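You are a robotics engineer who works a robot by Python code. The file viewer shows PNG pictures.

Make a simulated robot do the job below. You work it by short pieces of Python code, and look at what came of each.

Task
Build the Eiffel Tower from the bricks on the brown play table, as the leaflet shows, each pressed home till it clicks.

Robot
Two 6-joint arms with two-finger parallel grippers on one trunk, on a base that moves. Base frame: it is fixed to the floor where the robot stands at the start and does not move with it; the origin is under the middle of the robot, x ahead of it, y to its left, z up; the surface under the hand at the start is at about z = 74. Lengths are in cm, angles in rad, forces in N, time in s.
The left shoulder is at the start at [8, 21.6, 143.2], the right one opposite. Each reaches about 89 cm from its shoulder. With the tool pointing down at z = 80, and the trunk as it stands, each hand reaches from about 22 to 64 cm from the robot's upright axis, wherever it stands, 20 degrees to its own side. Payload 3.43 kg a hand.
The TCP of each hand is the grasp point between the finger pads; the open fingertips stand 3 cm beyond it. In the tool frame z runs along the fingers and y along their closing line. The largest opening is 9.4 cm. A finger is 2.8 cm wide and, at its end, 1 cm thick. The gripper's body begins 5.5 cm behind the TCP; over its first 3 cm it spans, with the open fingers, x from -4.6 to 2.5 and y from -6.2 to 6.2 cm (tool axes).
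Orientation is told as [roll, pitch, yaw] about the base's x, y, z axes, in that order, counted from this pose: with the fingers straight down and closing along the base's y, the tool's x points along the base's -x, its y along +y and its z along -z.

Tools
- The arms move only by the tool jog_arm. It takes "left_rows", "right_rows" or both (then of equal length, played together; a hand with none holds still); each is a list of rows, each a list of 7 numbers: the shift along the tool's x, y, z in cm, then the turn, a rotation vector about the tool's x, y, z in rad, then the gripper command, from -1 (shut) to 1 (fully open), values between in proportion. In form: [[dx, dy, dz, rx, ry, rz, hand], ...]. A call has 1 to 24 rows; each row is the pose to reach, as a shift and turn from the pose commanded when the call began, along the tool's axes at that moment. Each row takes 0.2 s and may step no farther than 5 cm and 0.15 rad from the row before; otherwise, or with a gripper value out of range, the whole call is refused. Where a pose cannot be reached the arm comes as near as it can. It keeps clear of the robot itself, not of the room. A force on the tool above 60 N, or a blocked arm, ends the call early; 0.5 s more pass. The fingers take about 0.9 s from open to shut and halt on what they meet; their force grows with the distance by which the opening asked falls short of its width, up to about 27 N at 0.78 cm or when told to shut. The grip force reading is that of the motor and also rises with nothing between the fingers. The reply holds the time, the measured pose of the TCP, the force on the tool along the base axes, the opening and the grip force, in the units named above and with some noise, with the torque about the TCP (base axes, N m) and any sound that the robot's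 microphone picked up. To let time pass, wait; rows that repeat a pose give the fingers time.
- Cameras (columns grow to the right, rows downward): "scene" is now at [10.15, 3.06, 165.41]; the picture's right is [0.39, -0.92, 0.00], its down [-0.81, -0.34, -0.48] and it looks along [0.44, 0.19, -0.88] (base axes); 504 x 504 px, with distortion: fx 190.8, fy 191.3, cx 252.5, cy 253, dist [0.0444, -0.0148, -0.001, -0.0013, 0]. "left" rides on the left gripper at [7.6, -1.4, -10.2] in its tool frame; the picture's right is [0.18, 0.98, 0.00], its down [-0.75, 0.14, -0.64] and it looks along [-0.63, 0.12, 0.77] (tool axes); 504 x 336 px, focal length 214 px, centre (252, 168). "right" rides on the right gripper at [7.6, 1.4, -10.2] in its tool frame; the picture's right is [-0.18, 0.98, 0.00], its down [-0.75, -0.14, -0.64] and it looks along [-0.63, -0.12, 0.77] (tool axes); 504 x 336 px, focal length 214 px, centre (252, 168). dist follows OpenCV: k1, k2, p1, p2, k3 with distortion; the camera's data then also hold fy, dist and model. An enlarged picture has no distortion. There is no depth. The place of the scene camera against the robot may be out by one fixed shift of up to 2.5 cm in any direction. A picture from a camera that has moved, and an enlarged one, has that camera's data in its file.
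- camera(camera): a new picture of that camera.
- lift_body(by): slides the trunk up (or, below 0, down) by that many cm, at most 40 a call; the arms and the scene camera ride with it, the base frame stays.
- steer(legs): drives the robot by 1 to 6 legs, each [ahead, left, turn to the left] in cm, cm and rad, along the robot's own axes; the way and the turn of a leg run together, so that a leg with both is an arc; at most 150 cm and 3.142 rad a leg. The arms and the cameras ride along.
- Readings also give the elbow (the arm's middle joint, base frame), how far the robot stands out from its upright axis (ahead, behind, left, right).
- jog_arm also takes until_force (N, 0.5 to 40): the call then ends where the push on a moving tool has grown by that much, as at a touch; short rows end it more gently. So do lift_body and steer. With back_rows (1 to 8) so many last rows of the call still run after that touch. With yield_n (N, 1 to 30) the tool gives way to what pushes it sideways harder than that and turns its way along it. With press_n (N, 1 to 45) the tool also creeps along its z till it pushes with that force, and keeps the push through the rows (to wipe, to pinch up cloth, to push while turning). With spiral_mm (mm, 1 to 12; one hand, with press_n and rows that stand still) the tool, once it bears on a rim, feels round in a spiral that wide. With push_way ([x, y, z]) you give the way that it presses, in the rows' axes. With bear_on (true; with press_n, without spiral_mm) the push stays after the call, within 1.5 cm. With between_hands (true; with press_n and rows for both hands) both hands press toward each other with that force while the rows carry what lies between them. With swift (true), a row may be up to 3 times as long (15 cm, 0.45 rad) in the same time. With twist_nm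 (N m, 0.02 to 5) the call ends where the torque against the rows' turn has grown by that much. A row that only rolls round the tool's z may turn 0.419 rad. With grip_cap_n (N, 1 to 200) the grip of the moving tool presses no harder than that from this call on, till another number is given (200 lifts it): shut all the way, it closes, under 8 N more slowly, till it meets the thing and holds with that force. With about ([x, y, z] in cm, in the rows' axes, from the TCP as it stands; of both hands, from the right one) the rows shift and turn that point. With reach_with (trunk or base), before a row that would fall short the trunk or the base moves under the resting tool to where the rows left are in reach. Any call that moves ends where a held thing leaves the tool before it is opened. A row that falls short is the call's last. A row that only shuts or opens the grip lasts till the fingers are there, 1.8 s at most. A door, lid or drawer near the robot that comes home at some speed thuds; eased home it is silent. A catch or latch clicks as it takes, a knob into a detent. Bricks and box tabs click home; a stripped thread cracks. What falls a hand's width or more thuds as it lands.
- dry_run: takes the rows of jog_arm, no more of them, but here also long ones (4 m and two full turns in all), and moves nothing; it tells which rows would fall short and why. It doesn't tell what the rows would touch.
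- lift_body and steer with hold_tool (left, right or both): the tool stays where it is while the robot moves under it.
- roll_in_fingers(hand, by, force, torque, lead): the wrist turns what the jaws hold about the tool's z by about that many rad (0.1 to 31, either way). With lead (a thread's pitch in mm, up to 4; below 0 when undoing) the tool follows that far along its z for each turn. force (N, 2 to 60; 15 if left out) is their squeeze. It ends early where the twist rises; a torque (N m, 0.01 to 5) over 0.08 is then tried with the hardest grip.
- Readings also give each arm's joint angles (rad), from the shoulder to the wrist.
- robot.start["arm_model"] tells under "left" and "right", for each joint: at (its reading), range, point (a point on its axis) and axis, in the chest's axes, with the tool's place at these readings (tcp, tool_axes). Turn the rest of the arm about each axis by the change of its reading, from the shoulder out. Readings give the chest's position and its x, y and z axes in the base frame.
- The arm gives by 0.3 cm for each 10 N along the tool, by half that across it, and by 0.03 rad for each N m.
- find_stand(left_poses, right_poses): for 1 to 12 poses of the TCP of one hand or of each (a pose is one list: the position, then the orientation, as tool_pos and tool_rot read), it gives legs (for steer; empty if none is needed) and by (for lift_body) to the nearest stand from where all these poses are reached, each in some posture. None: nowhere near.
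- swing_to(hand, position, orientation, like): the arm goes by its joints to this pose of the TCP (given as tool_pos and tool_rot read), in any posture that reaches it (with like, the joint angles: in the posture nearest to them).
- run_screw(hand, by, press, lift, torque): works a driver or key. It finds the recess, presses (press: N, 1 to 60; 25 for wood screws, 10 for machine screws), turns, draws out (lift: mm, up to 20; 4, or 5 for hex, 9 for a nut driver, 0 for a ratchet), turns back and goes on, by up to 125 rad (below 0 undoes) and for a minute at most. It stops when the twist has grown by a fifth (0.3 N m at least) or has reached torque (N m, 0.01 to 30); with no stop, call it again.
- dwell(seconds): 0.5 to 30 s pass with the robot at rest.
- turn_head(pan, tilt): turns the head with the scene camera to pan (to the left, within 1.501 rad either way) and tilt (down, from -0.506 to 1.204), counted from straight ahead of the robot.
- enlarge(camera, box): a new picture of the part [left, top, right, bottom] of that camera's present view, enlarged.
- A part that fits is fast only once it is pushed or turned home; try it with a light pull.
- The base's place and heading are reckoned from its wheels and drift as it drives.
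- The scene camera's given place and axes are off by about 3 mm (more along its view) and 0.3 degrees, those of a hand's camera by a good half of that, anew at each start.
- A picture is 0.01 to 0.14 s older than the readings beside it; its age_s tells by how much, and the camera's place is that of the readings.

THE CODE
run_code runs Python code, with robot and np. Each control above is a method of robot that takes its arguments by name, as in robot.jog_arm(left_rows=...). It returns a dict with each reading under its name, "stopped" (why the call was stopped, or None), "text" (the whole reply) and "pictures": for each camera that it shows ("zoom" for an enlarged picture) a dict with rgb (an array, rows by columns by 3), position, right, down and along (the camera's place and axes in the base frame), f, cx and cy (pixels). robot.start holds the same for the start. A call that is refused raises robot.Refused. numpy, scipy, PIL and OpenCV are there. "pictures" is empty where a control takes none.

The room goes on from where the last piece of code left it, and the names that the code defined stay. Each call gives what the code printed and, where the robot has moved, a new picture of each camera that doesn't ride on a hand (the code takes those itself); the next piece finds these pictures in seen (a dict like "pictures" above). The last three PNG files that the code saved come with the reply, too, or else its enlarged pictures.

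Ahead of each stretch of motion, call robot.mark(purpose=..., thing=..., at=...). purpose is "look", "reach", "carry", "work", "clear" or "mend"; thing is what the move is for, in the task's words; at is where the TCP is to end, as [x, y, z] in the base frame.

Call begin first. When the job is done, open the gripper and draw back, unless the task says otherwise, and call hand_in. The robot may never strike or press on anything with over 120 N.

Request:
begin()

```text
The code runs in /workdir/runs/start0.
clock: 0.0
left_tool_pos: [39.85, 51.92, 98.75]
left_tool_rot: [0.0, -0.001, 0.0]
left_force: [0.0, 0.9, -0.7]
left_torque: [-0.02, -0.02, 0.01]
left_opening: 9.38
left_gripper_force: 0.0
left_joint angles: [0.761, 0.279, 0.0, 1.726, 0.0, -2.004, -0.761]
left_elbow: [17.62, 30.86, 109.3]
right_tool_pos: [53.17, 1.03, 99.98]
right_tool_rot: [-0.002, 0.0, 0.0]
right_force: [0.7, 0.2, 0.1]
right_torque: [0.0, 0.03, -0.04]
right_opening: 9.41
right_gripper_force: 0.0
right_joint angles: [-0.466, 0.464, 0.0, 1.477, 0.0, -1.941, 0.464]
right_elbow: [25.53, -12.73, 112.32]
trunk travel left (down, up): [-76.3, 7.7]
robot x, y, heading: [0.02, 0.32, -0.004]
stands out: [58.2, 33.2, 58.1, 30.9]
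chest position: [-0.04, -0.04, 143.15]
chest axes: [[1.0, 0.0, -0.0002], [0.0, 1.0, -0.0001], [0.0002, 0.0001, 1.0]]
head pan, tilt: [0.405, 1.066]
at 0 s; pictures: scene
```

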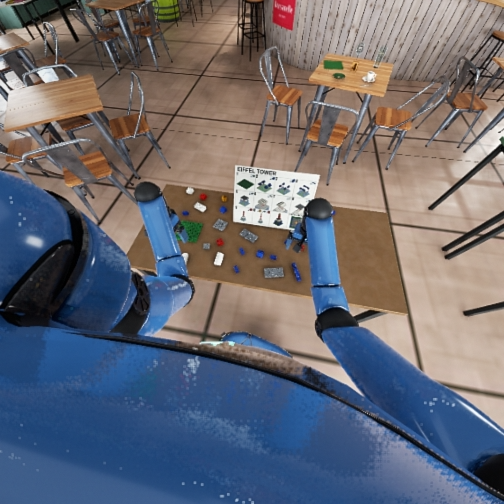

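```python
from PIL import Image
import cv2
print(robot.start.keys())
print(robot.start['text'] if 'text' in robot.start else '')
p=robot.start['pictures']['scene']
print({k:v for k,v in p.items() if k!='rgb'})
r=robot.enlarge(camera='scene',box=[228,155,328,245])
z=r['pictures']['zoom']; print({k:v for k,v in z.items() if k!='rgb'}, z['rgb'].shape)
Image.fromarray(z['rgb']).save('a.png')
r=robot.enlarge(camera='scene',box=[160,170,320,300])
z=r['pictures']['zoom']
Image.fromarray(z['rgb']).save('b.png')
print(robot.start['arm_model'])
```

```text
dict_keys(['stopped', 'text', 'clock', 'left_tool_pos', 'left_tool_rot', 'left_force', 'left_torque', 'left_opening', 'left_gripper_force', 'left_joint angles', 'left_elbow', 'right_tool_pos', 'right_tool_rot', 'right_force', 'right_torque', 'right_opening', 'right_gripper_force', 'right_joint angles', 'right_elbow', 'trunk travel left (down, up)', 'robot x, y, heading', 'stands out', 'chest position', 'chest axes', 'head pan, tilt', 'pictures', 'arm_model'])
clock: 0.0
left_tool_pos: [39.85, 51.92, 98.75]
left_tool_rot: [0.0, -0.001, 0.0]
left_force: [0.0, 0.9, -0.7]
left_torque: [-0.02, -0.02, 0.01]
left_opening: 9.38
left_gripper_force: 0.0
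left_joint angles: [0.761, 0.279, 0.0, 1.726, 0.0, -2.004, -0.761]
left_elbow: [17.62, 30.86, 109.3]
right_tool_pos: [53.17, 1.03, 99.98]
right_tool_rot: [-0.002, 0.0, 0.0]
right_force: [0.7, 0.2, 0.1]
right_torque: [0.0, 0.03, -0.04]
right_opening: 9.41
right_gripper_force: 0.0
right_joint angles: [-0.466, 0.464, 0.0, 1.477, 0.0, -1.941, 0.464]
right_elbow: [25.53, -12.73, 112.32]
trunk travel left (down, up): [-76.3, 7.7]
robot x, y, heading: [0.02, 0.32, -0.004]
stands out: [58.2, 33.2, 58.1, 30.9]
chest position: [-0.04, -0.04, 143.15]
chest axes: [[1.0, 0.0, -0.0002], [0.0, 1.0, -0.0001], [0.0002, 0.0001, 1.0]]
head pan, tilt: [0.405, 1.066]
{'position': array([ 10.15,   3.06, 165.41]), 'right': array([ 0.3934, -0.9193,  0.    ]), 'down': array([-0.8053, -0.3446, -0.4825]), 'along': array([ 0.4436,  0.1898, -0.8759]), 'f': 190.8, 'cx': 252.5, 'cy': 253.0, 'fy': 191.3, 'dist': array([ 0.0444, -0.0148, -0.001 , -0.0013,  0.    ]), 'model': 'radial', 'age_s': 0.125}
{'position': array([ 10.15,   3.06, 165.41]), 'right': array([ 0.3934, -0.9193,  0.    ]), 'down': array([-0.8053, -0.3446, -0.4825]), 'along': array([ 0.4436,  0.1898, -0.8759]), 'f': 965.6, 'cx': 123.7, 'cy': 516.0, 'age_s': 0.125} (504, 504, 3)
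{'left': {'at': [0.76131, 0.27873, 0.0, 1.72543, 0.0, -2.00399, -0.76131], 'range': [[-1.8675, 1.8675], [-1.15192, 2.16421], [0.0, 0.0], [0.03491, 2.56563], [-2.86234, 2.86234], [-2.00713, 2.00713], [-3.00197, 3.00197]], 'point': [[7.97, 21.55, 10.21], [7.97, 21.55, 0.03], [10.14, 23.61, -10.43], [17.77, 30.88, -33.8], [25.57, 38.32, -32.89], [39.76, 51.84, -23.82], [39.76, 51.84, -30.82]], 'axis': [[-0.0002, -0.0001, 1.0], [0.6899, -0.7239, 0.0001], [0.0, 0.0, 0.0], [0.6899, -0.7239, 0.0001], [-0.657, -0.6261, -0.42], [0.6899, -0.7239, 0.0], [-0.0002, -0.0002, 1.0]], 'slides': [False, False, False, False, False, False, False], 'tcp': [39.76, 51.84, -44.32], 'tool_axes': [[-1.0, 0.0, -0.0002], [0.0, 1.0, 0.0002], [0.0002, 0.0002, -1.0]]}, 'right': {'at': [-0.46513, 0.46426, 0.0, 1.47742, 0.0, -1.94168, 0.46513], 'range': [[-1.8675, 1.8675], [-1.15192, 2.16421], [0.0, 0.0], [0.03491, 2.56563], [-2.86234, 2.86234], [-2.00713, 2.00713], [-3.00197, 3.00197]], 'point': [[7.97, -21.58, 10.21], [7.97, -21.58, 0.02], [12.32, -19.39, -9.7], [25.44, -12.81, -30.73], [35.1, -7.96, -30.49], [53.09, 1.06, -22.66], [53.09, 1.06, -29.66]], 'axis': [[0.0002, 0.0001, -1.0], [0.4486, -0.8938, 0.0], [0.0, 0.0, 0.0], [0.4486, -0.8938, 0.0], [0.8329, 0.418, 0.3626], [0.4485, -0.8938, 0.0001], [0.0002, 0.0001, -1.0]], 'slides': [False, False, False, False, False, False, False], 'tcp': [53.09, 1.07, -43.16], 'tool_axes': [[-1.0, 0.0, -0.0002], [0.0, 1.0, 0.0001], [0.0002, 0.0001, -1.0]]}}
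at 0 s; pictures: a.png, b.png
```

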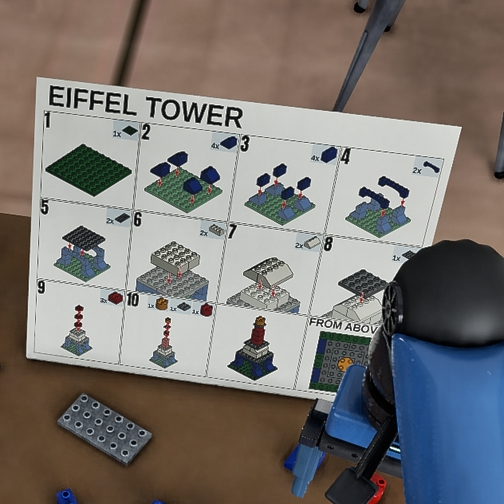

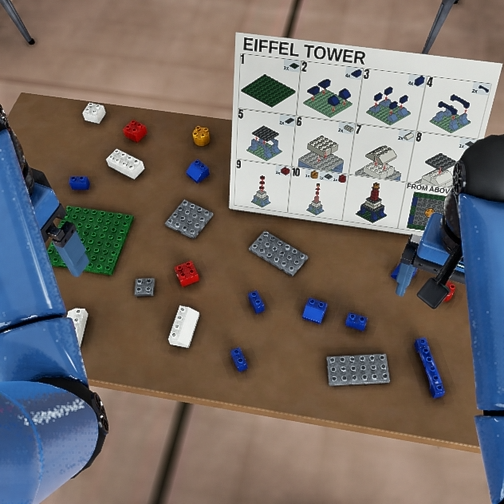

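```python
def save(p,name,s=1):
    im=Image.fromarray(p['rgb'])
    if s!=1: im=im.resize((int(im.width*s),int(im.height*s)),Image.LANCZOS)
    im.save(name)
def meta(p): return {k:(np.round(v,4).tolist() if hasattr(v,'shape') else v) for k,v in p.items() if k!='rgb'}
L=robot.camera(camera='left')['pictures']['left']; R=robot.camera(camera='right')['pictures']['right']
print(meta(L)); print(meta(R))
save(L,'l.png',2); save(R,'r.png',2)
```

```text
{'position': [32.24, 50.44, 109.03], 'right': [-0.1833, 0.983, -0.0005], 'down': [0.7547, 0.1411, 0.6407], 'along': [0.6299, 0.117, -0.7678], 'f': 214.4, 'cx': 252.0, 'cy': 168.0, 'age_s': 0.107}
{'position': [45.4, 2.61, 110.21], 'right': [0.1851, 0.9827, 0.0008], 'down': [0.7543, -0.1425, 0.6408], 'along': [0.6299, -0.118, -0.7677], 'f': 214.4, 'cx': 252.0, 'cy': 168.0, 'age_s': 0.094}
at 0 s; pictures: l.png, r.png
```

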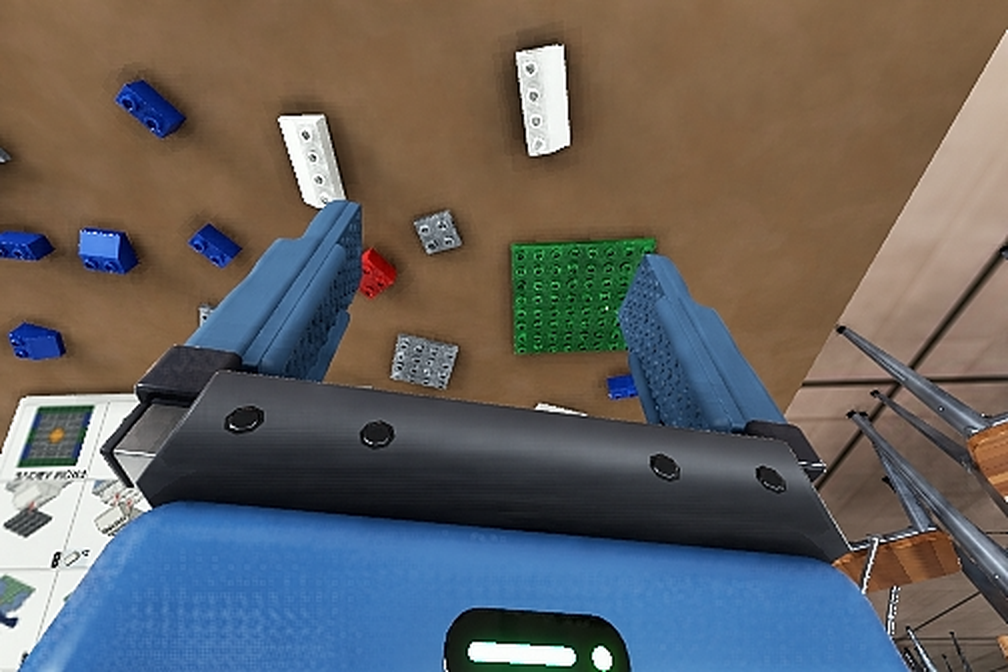

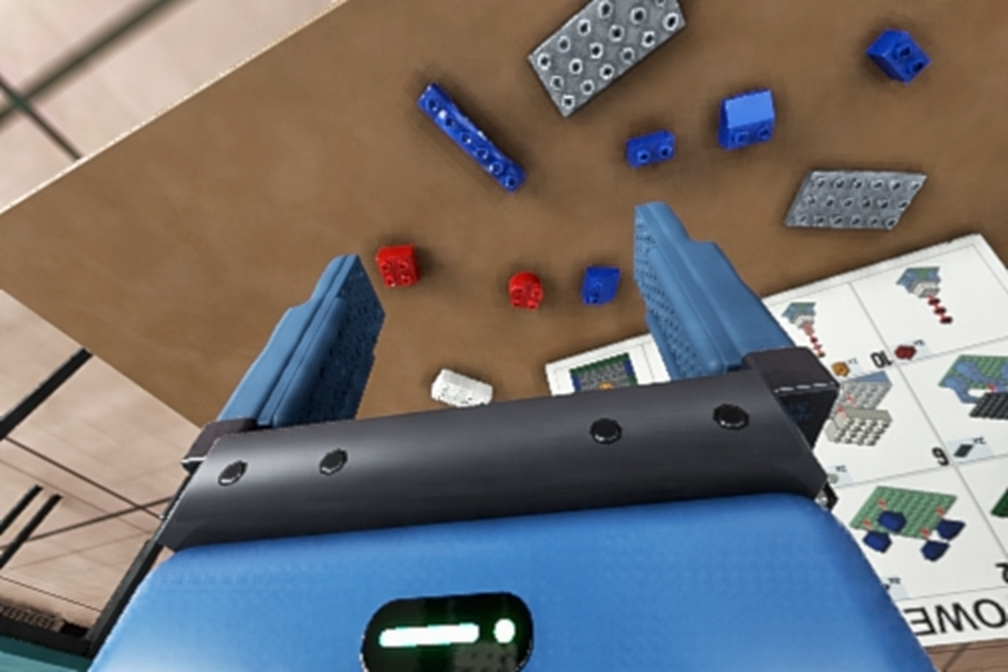

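```python
def zoom(cam,box):
    return robot.enlarge(camera=cam,box=[float(b) for b in box])['pictures']['zoom']
z=zoom('scene',[232,160,280,208]); save(z,'a.png',2); print(meta(z))
z=zoom('scene',[272,165,322,215]); save(z,'b.png',2)
z=zoom('scene',[232,185,292,235]); save(z,'c.png',2)
```

```text
{'position': [10.15, 3.06, 165.41], 'right': [0.3934, -0.9193, 0.0], 'down': [-0.8053, -0.3446, -0.4825], 'along': [0.4436, 0.1898, -0.8759], 'f': 2008.7, 'cx': 215.1, 'cy': 970.2, 'age_s': 0.125}
at 0 s; pictures: a.png, b.png, c.png
```

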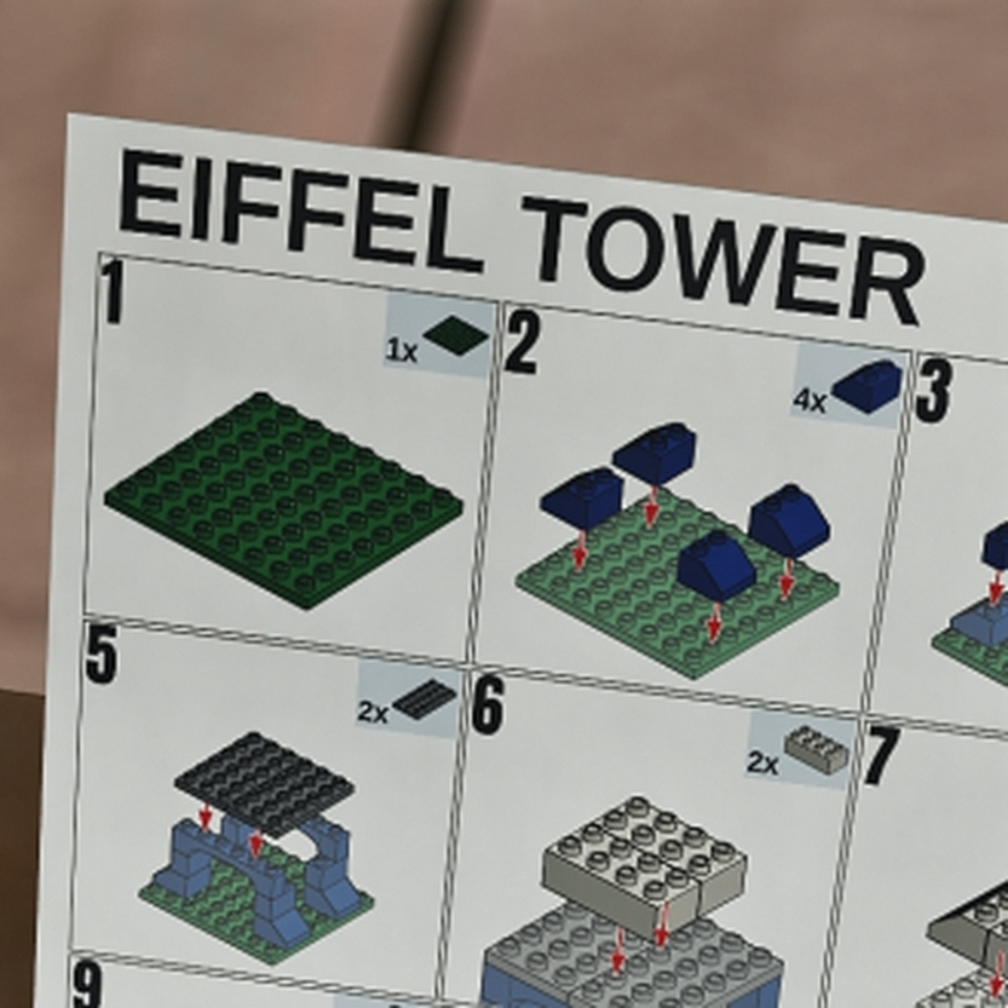

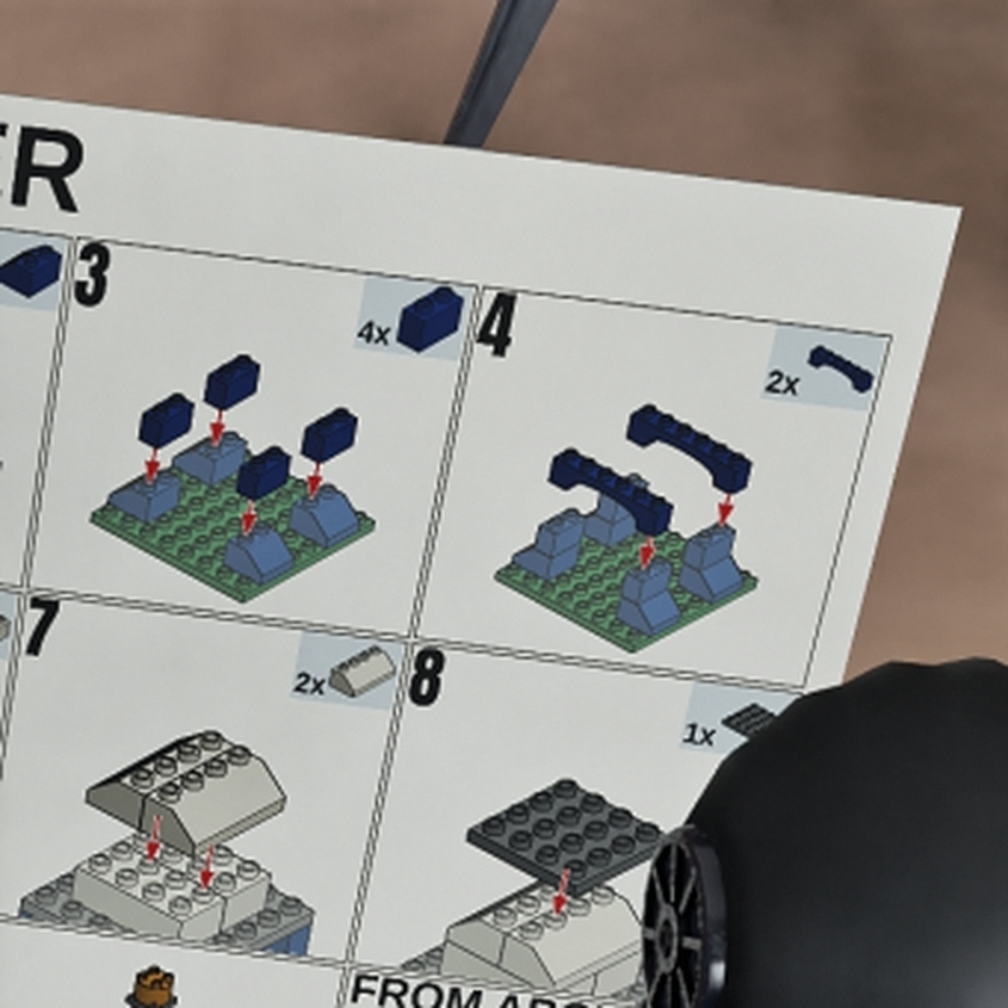

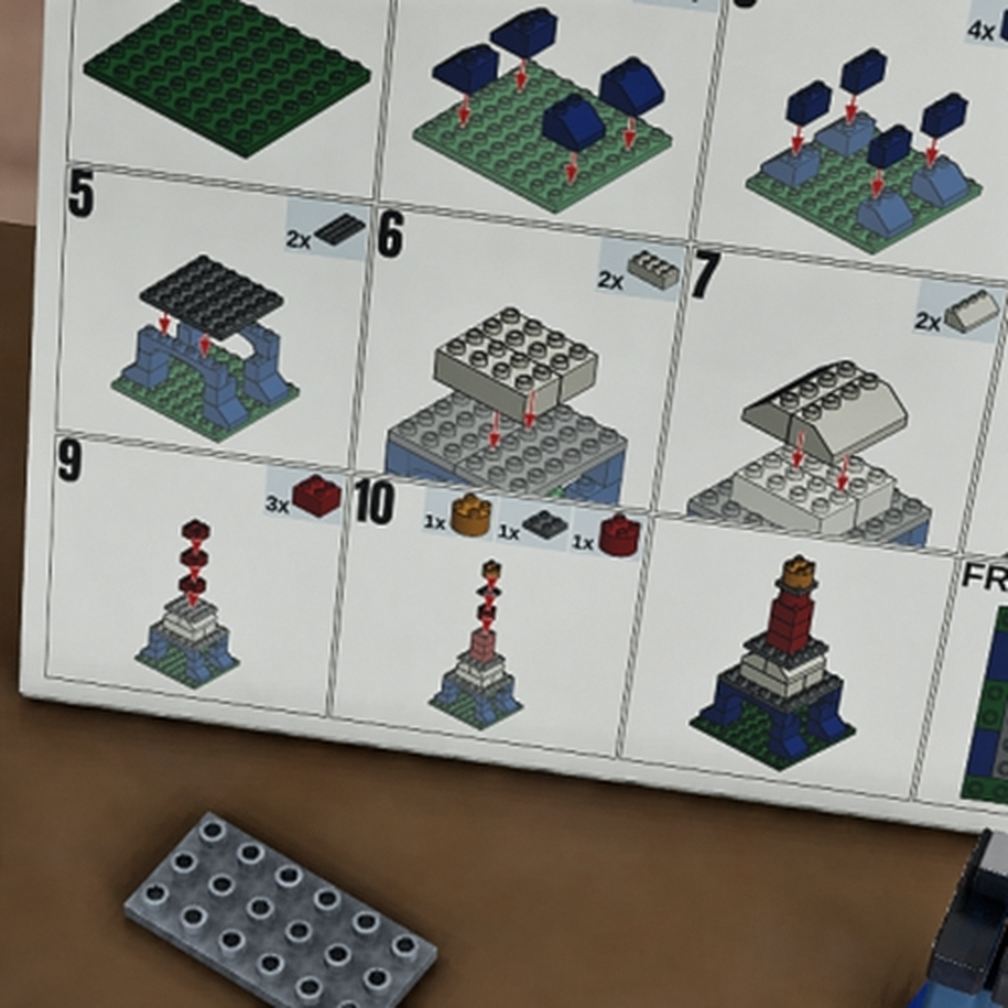

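```python
def tile(ps,name,s=1.5,cols=2):
    ims=[Image.fromarray(p['rgb'] if isinstance(p,dict) else p) for p in ps]
    ims=[i.resize((int(i.width*s),int(i.height*s)),Image.LANCZOS) for i in ims]
    w=max(i.width for i in ims);h=max(i.height for i in ims)
    rows=(len(ims)+cols-1)//cols
    o=Image.new('RGB',(w*cols,h*rows))
    for k,i in enumerate(ims): o.paste(i,((k%cols)*w,(k//cols)*h))
    o.save(name)
z=zoom('scene',[255,175,275,195]); save(z,'a.png',2)
z=zoom('scene',[274,177,295,198]); save(z,'b.png',2)
z=zoom('scene',[293,179,315,201]); save(z,'c.png',2)
```

```text
at 0 s; pictures: a.png, b.png, c.png
```

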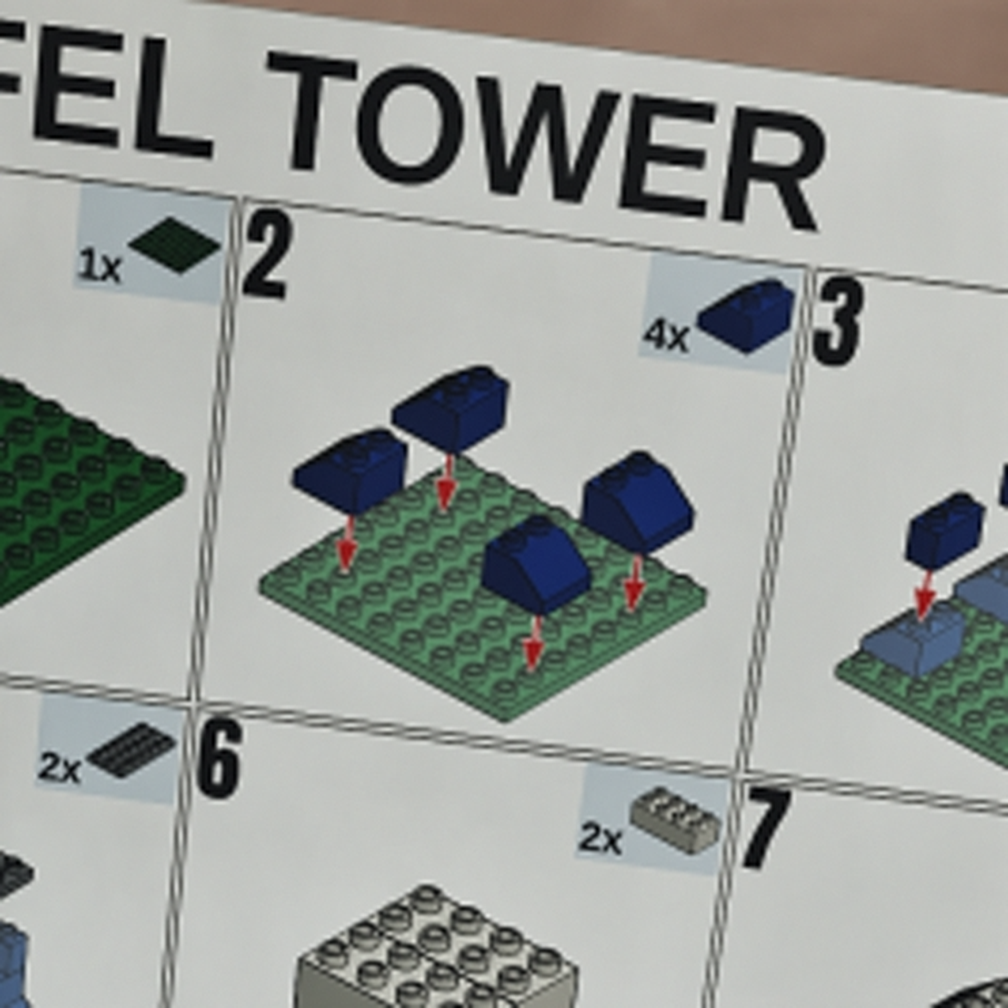

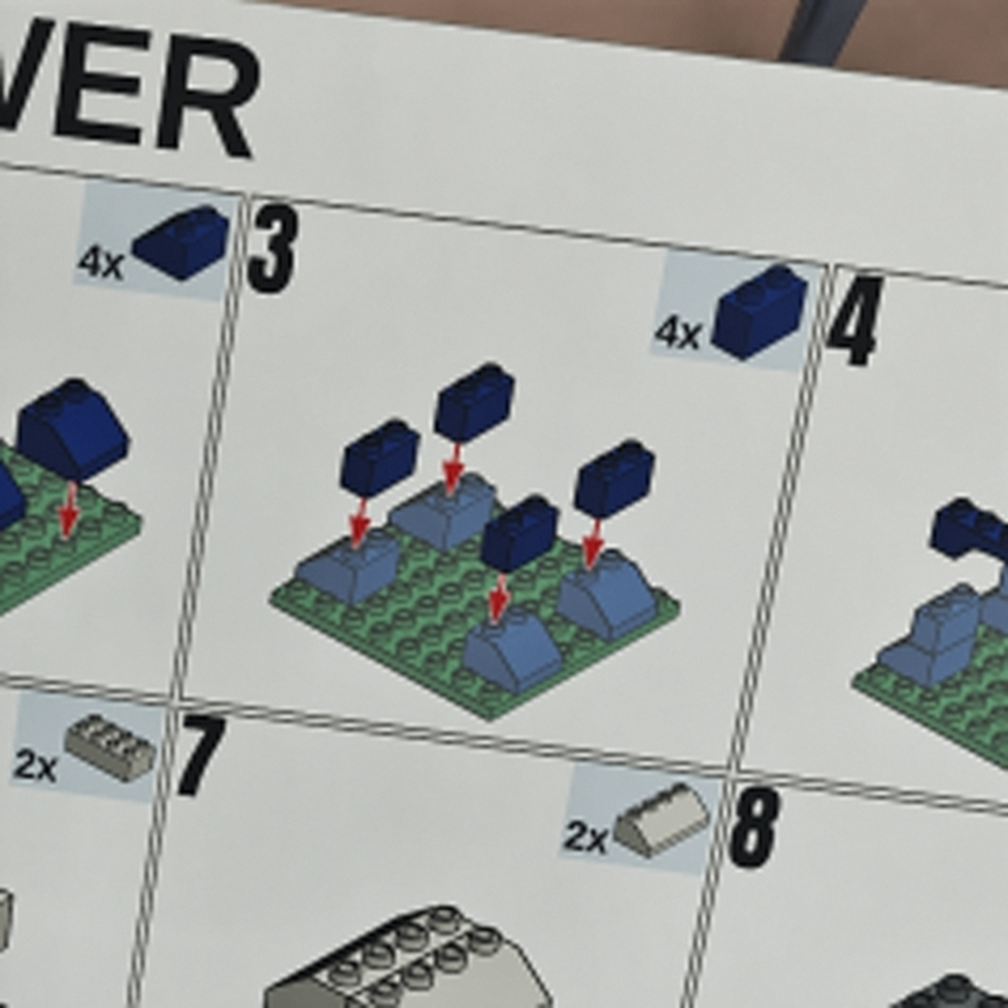

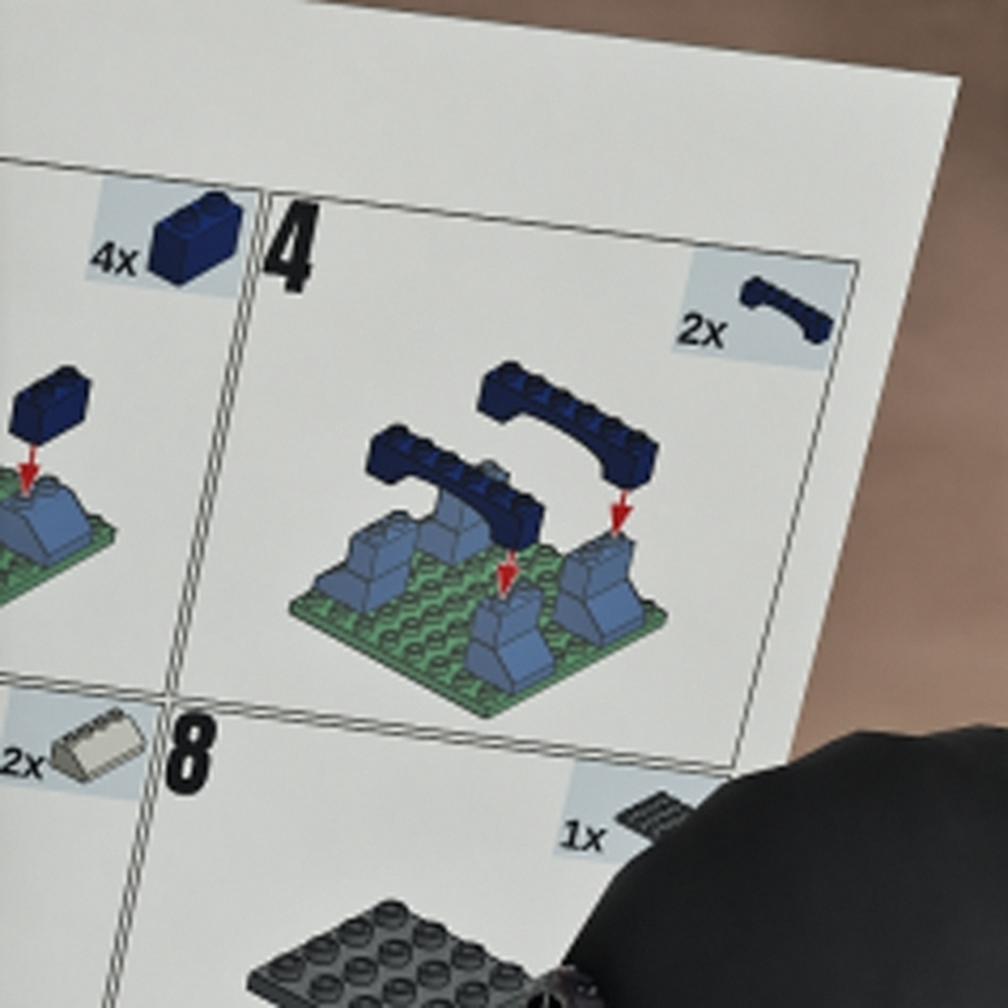

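```python
z=zoom('left',[0,190,84,246]); z['rgb']=z['rgb'][::-1,::-1].copy(); save(z,'a.png',2)
z=zoom('right',[400,215,504,320]); z['rgb']=z['rgb'][::-1,::-1].copy(); save(z,'b.png',2)
z=zoom('right',[380,115,504,235]); z['rgb']=z['rgb'][::-1,::-1].copy(); save(z,'c.png',2)
```

```text
at 0 s; pictures: a.png, b.png, c.png
```

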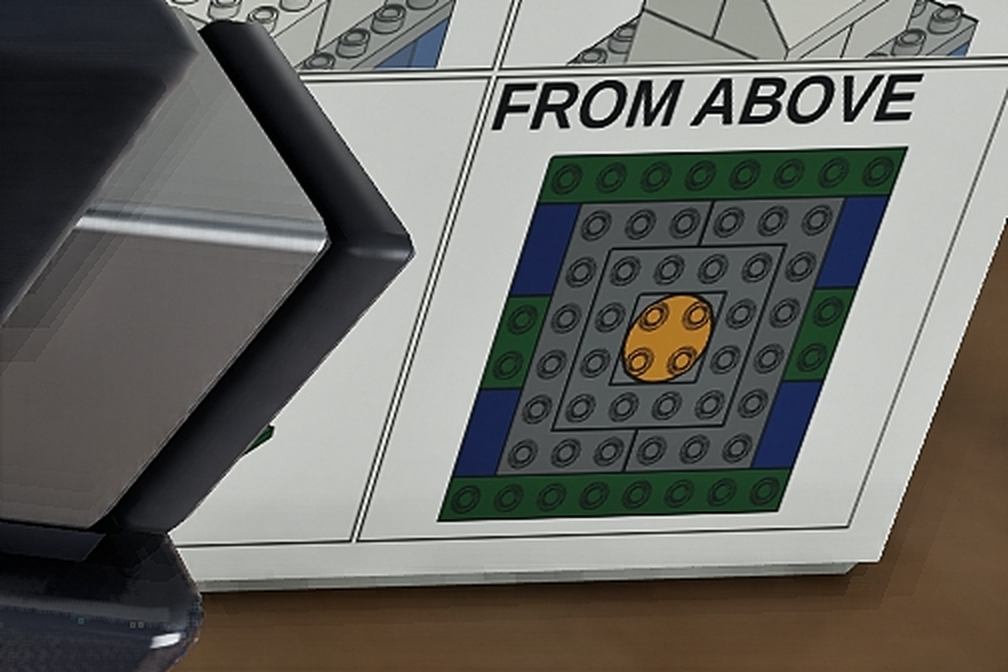

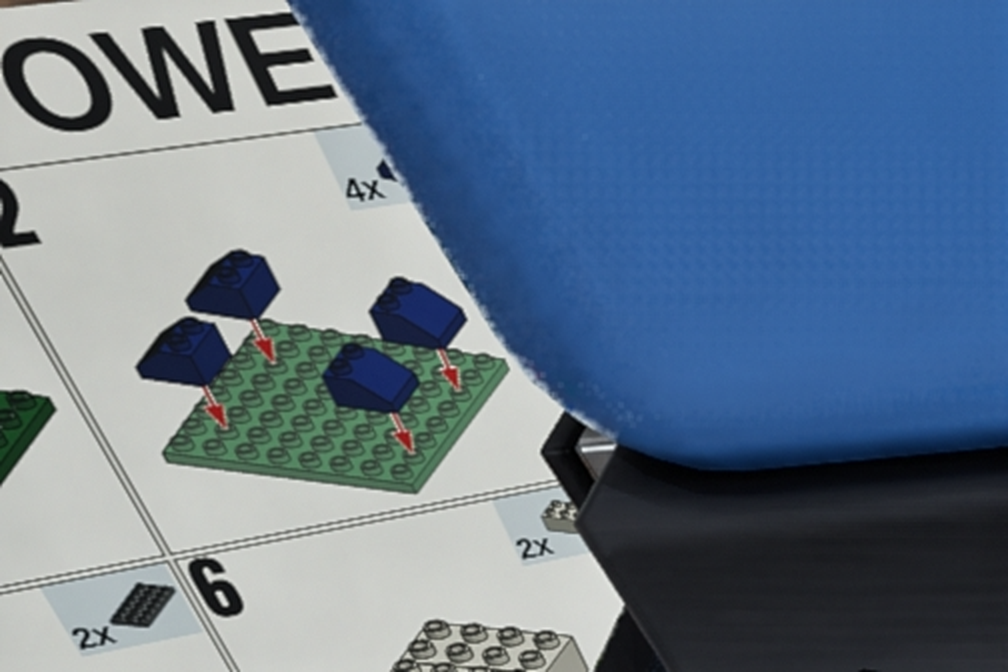

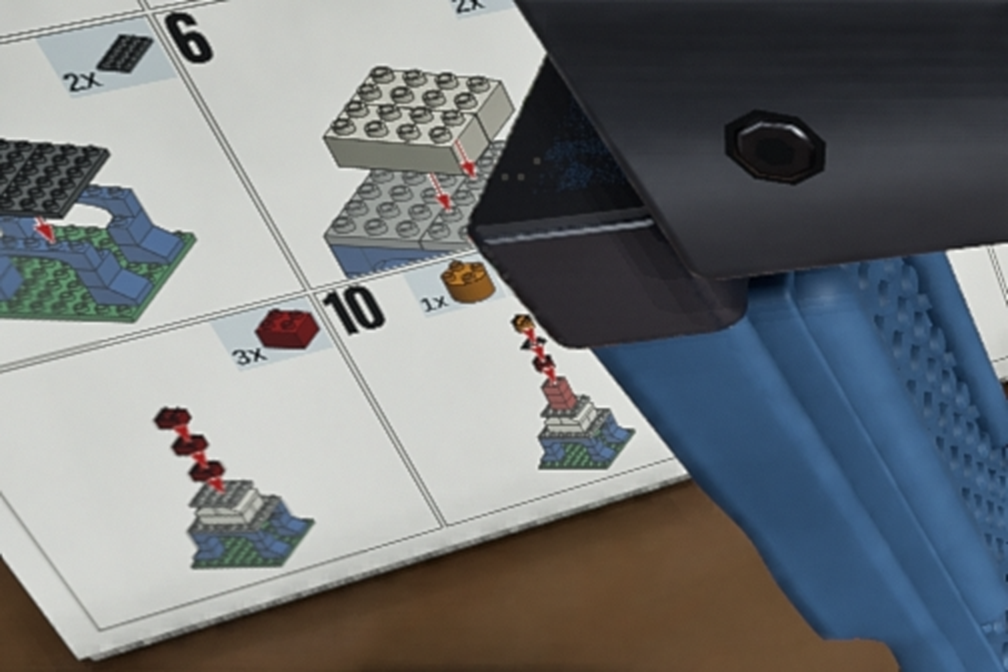

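```python
def proj(p,X):
    X=np.asarray(X,float); d=X-p['position']
    x=d@p['right']; y=d@p['down']; zc=d@p['along']
    x=x/zc;y=y/zc
    if 'dist' in p:
        k1,k2,p1,p2,k3=p['dist']; r2=x*x+y*y; k=1+k1*r2+k2*r2**2+k3*r2**3
        x,y=x*k+2*p1*x*y+p2*(r2+2*x*x), y*k+p1*(r2+2*y*y)+2*p2*x*y
    return np.stack([p['cx']+p['f']*x,p['cy']+p.get('fy',p['f'])*y],-1)
def ray(p,uv):
    uv=np.asarray(uv,float)
    x=(uv[...,0]-p['cx'])/p['f']; y=(uv[...,1]-p['cy'])/p.get('fy',p['f'])
    if 'dist' in p:
        q=cv2.undistortPoints(np.stack([x,y],-1).reshape(-1,1,2),np.eye(3),np.array(p['dist'])).reshape(uv.shape); x,y=q[...,0],q[...,1]
    return x[...,None]*p['right']+y[...,None]*p['down']+p['along']
def hit(p,uv,z):
    d=ray(p,uv); t=(z-p['position'][2])/d[...,2]
    return p['position']+t[...,None]*d
def ortho(ps,x0,x1,y0,y1,z,res):
    # picture: up = +x, left = +y
    xs=np.arange(x1,x0,-1/res); ys=np.arange(y1,y0,-1/res)
    X,Y=np.meshgrid(xs,ys,indexing='ij'); P=np.stack([X,Y,np.full_like(X,z)],-1)
    out=np.zeros(X.shape+(3,),np.uint8)
    for p in ps:
        uv=proj(p,P).astype(np.float32)-0.5
        h,w=p['rgb'].shape[:2]
        m=(uv[...,0]>=0)&(uv[...,0]<=w-1)&(uv[...,1]>=0)&(uv[...,1]<=h-1)&(((P-p['position'])@p['along'])>0)
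        im=cv2.remap(np.ascontiguousarray(p['rgb']),uv[...,0],uv[...,1],cv2.INTER_CUBIC)
        out[m]=im[m]
    return out
def grid(im,x0,x1,y0,y1,res,step=5):
    im=im.copy()
    for x in np.arange(np.ceil(x0/step)*step,x1,step):
        r=int(round((x1-x)*res)); cv2.line(im,(0,r),(8,r),(255,255,0),1); cv2.putText(im,'%g'%x,(10,r+4),0,0.4,(255,255,0),1)
        for y in np.arange(np.ceil(y0/step)*step,y1,step):
            c=int(round((y1-y)*res)); cv2.drawMarker(im,(c,r),(255,255,0),cv2.MARKER_CROSS,5,1)
    for y in np.arange(np.ceil(y0/step)*step,y1,step):
        c=int(round((y1-y)*res)); cv2.putText(im,'%g'%y,(c-8,12),0,0.4,(255,255,0),1)
    return im
S0=[]
for bx in range(125,405,70):
    for by in (175,245):
        S0.append(zoom('scene',[bx-5,by-5,bx+75,by+75]))
L0=[];R0=[]
for bx in range(0,504,126):
    for by in (0,84,168):
        L0.append(zoom('left',[max(bx-3,0),max(by-2,0),min(bx+129,504),by+86]))
        R0.append(zoom('right',[max(bx-3,0),max(by-2,0),min(bx+129,504),by+86]))
for nm,ps in (('a',S0),('b',L0),('c',R0)):
    im=ortho(ps,10,85,-30,80,75,12); Image.fromarray(grid(im,10,85,-30,80,12)).save(nm+'.png')
```

```text
at 0 s; pictures: a.png, b.png, c.png
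```

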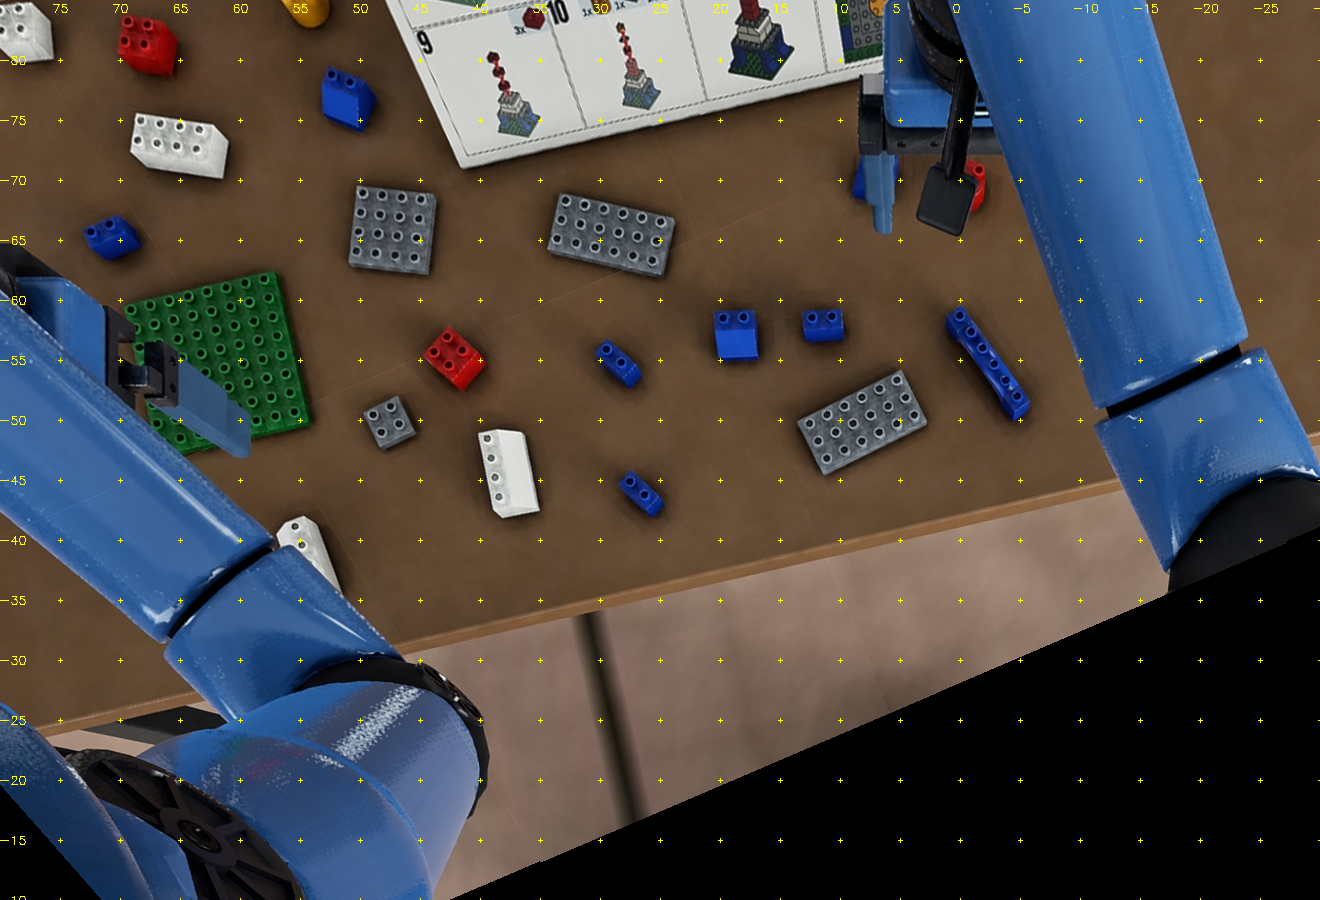

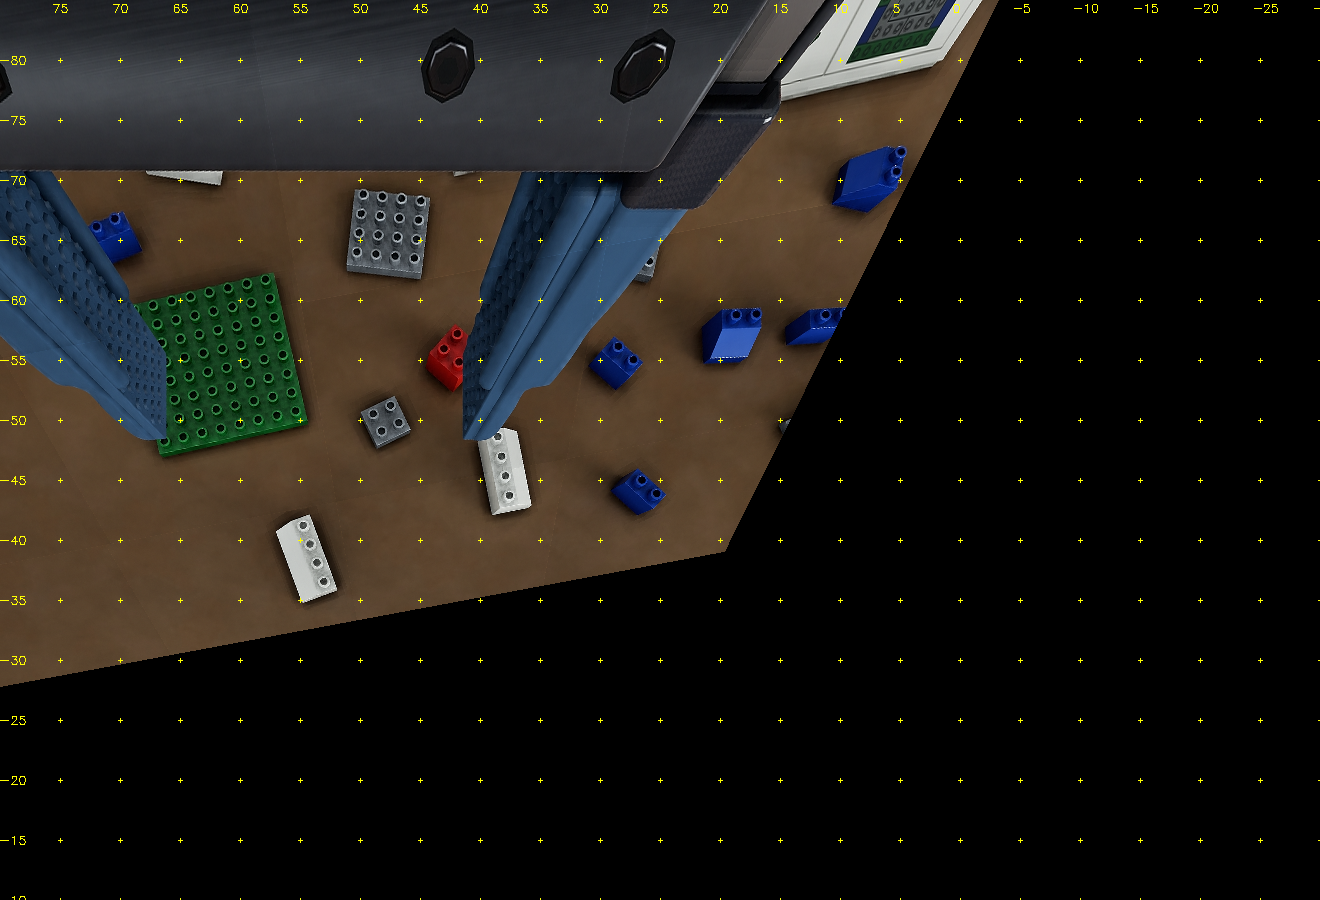

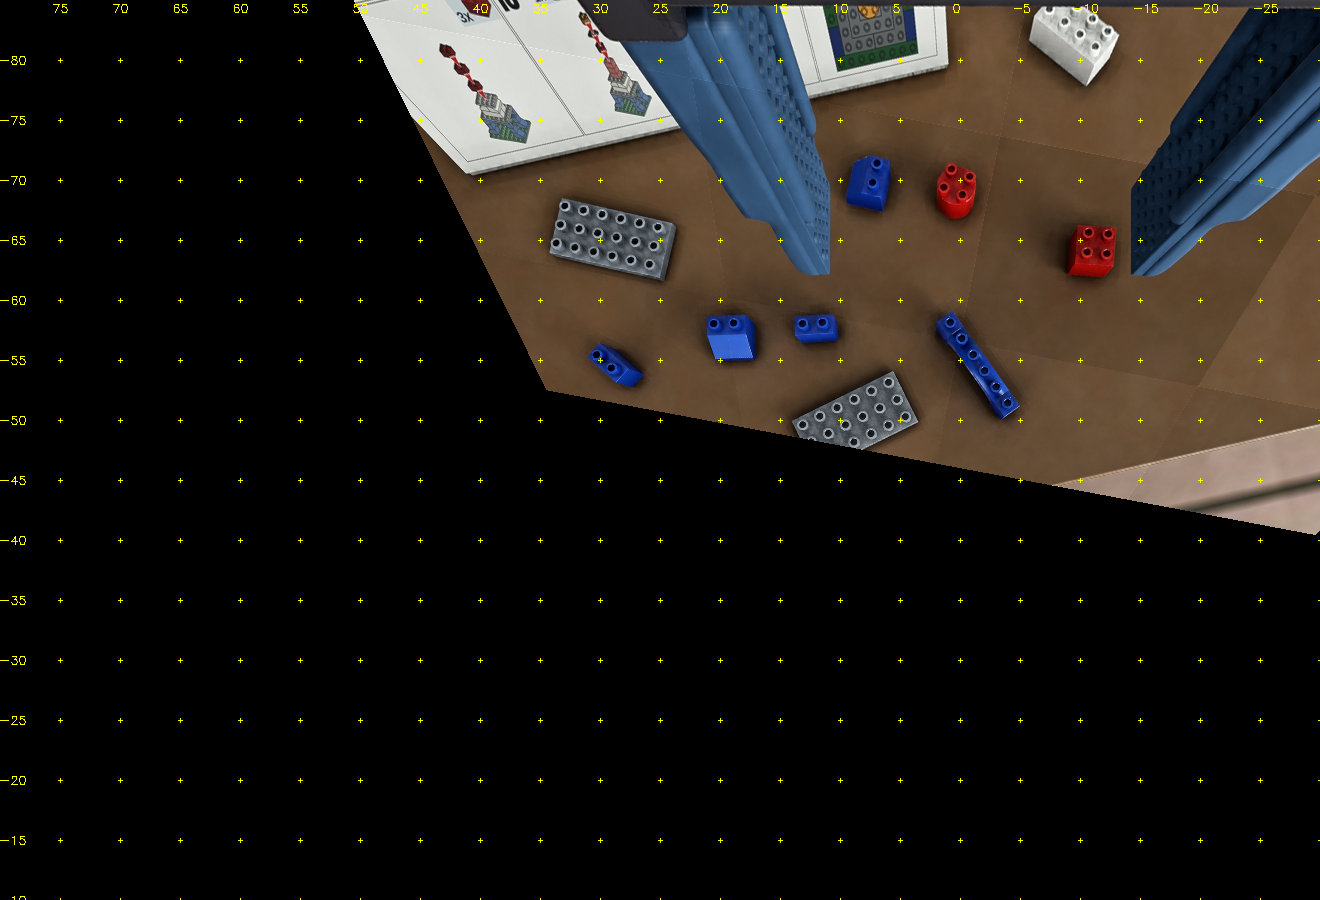

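```python
im=ortho(S0,10,125,-60,115,75,7); Image.fromarray(grid(im,10,125,-60,115,7,10)).save('a.png')
im=ortho(L0,10,125,-60,115,75,7); Image.fromarray(grid(im,10,125,-60,115,7,10)).save('b.png')
im=ortho(R0,10,125,-60,115,75,7); Image.fromarray(grid(im,10,125,-60,115,7,10)).save('c.png')
```

```text
at 0 s; pictures: a.png, b.png, c.png
```

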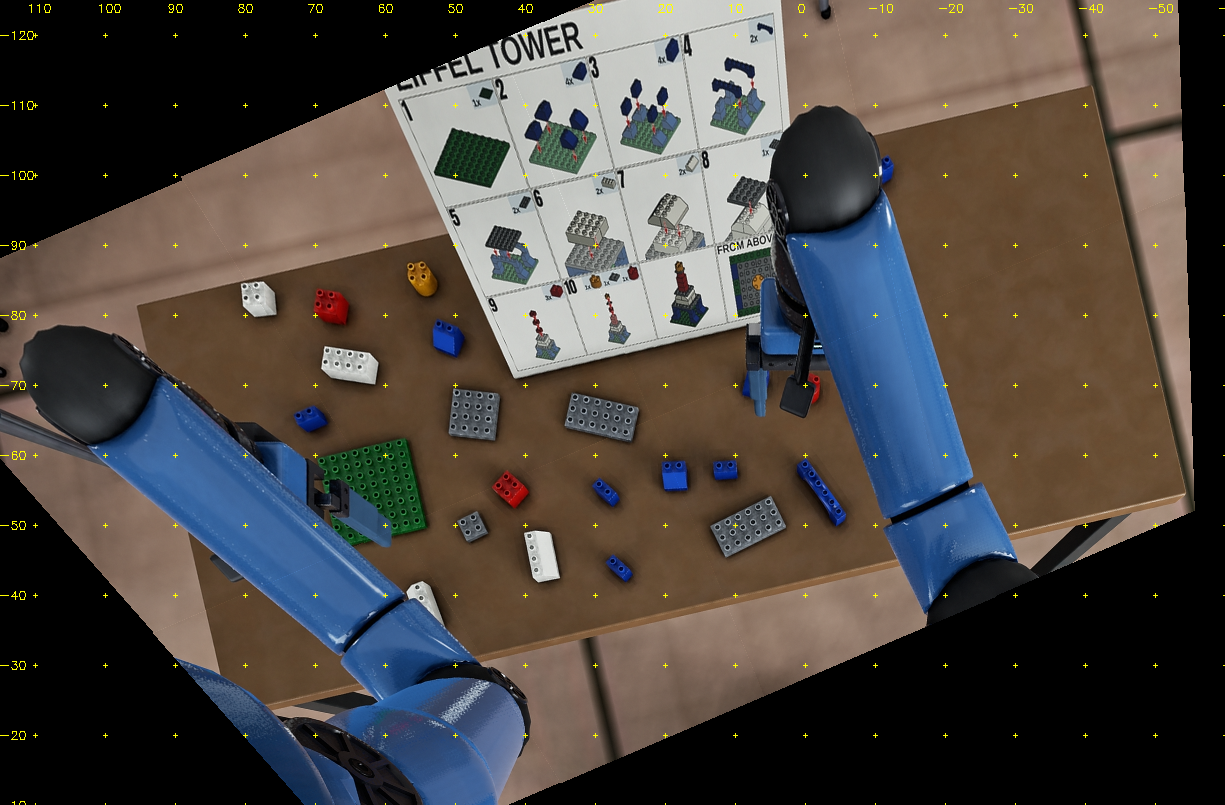

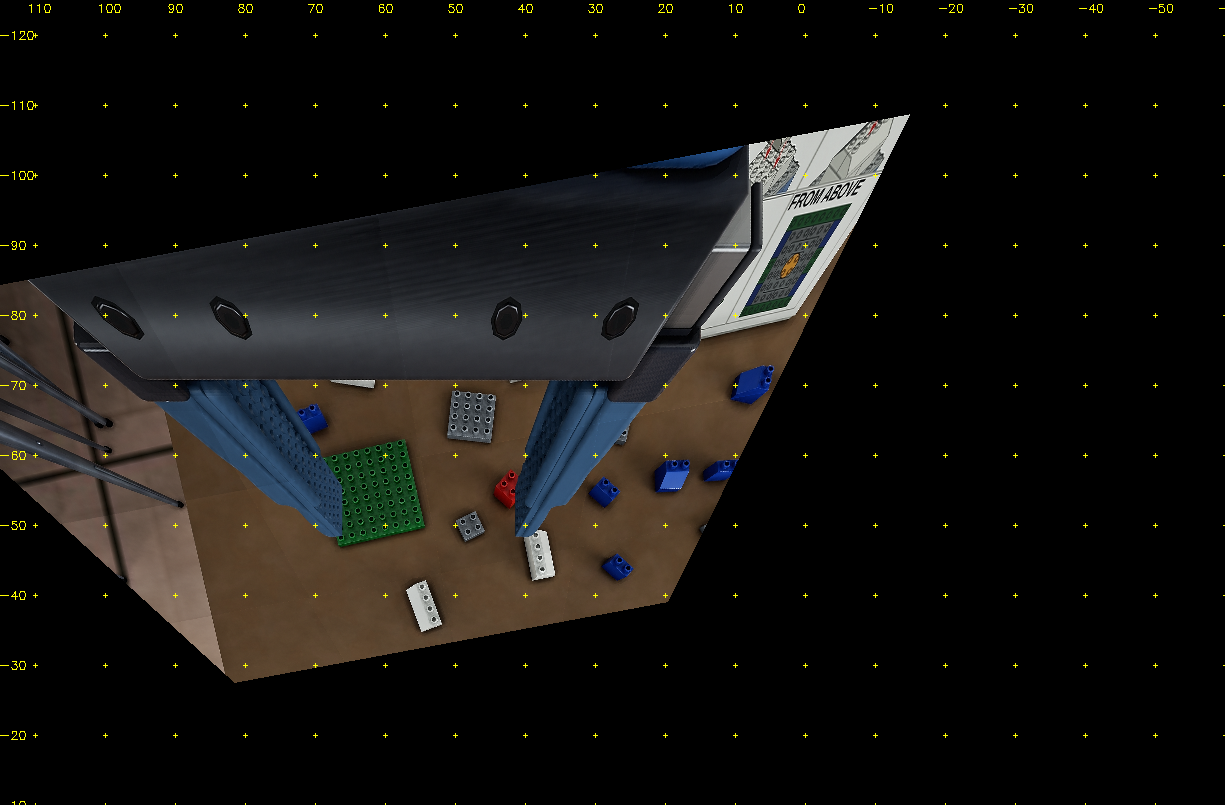

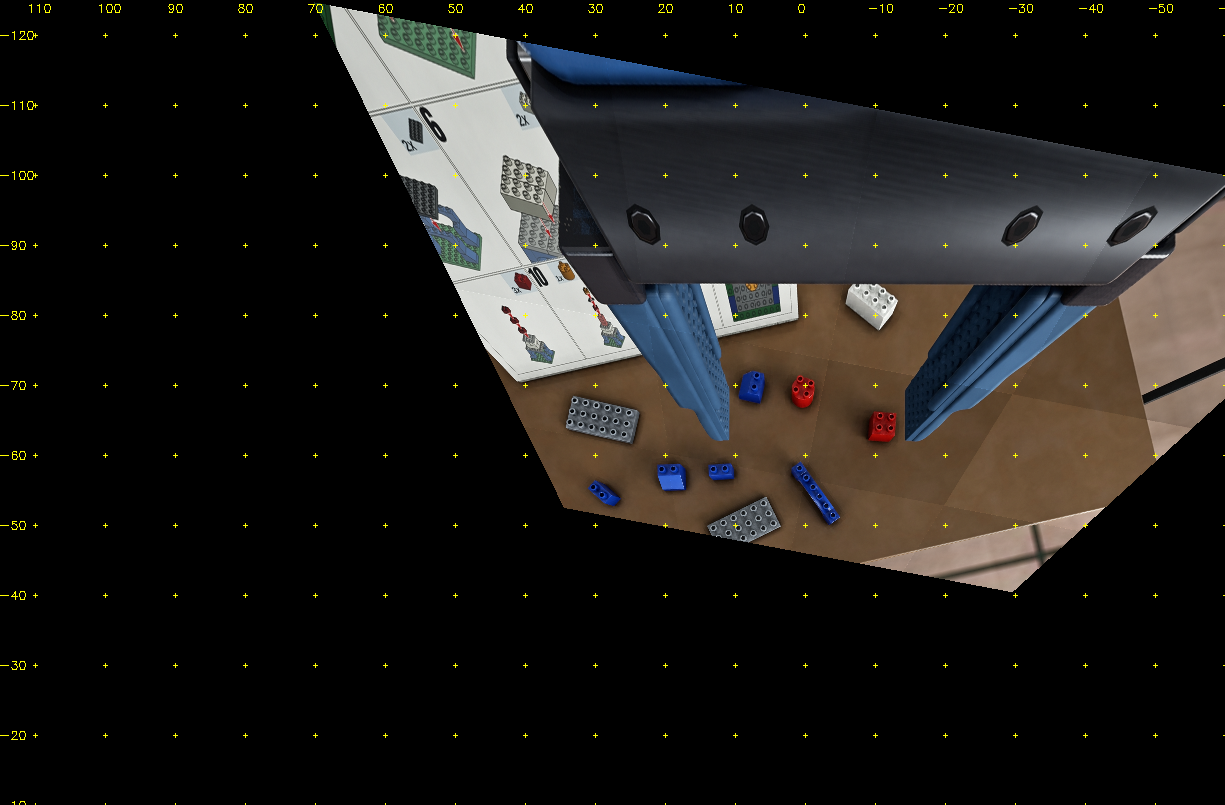

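```python
Sp=robot.camera(camera='scene')['pictures']['scene']
def zoom_at(cam,P,pic,half):
    uv=proj(pic,P); h,w=pic['rgb'].shape[:2]
    hx=half; hy=half*h/w
    cx=np.clip(uv[0],hx,w-hx); cy=np.clip(uv[1],hy,h-hy)
    return zoom(cam,[cx-hx,cy-hy,cx+hx,cy+hy])
a=zoom_at('scene',[100,-10,75],Sp,21); b=zoom('scene',[170,290,340,400])
tile([a,b],'a.png',1.3)
ps=[zoom_at('left',[54,61,75],L,42),zoom_at('left',[66,47,75],L,21),zoom_at('right',[55,-2,75],R,35),zoom_at('right',[57,16,75],R,42)]
tile(ps,'b.png',1.5)
```

```text
at 0 s; pictures: a.png, b.png
```

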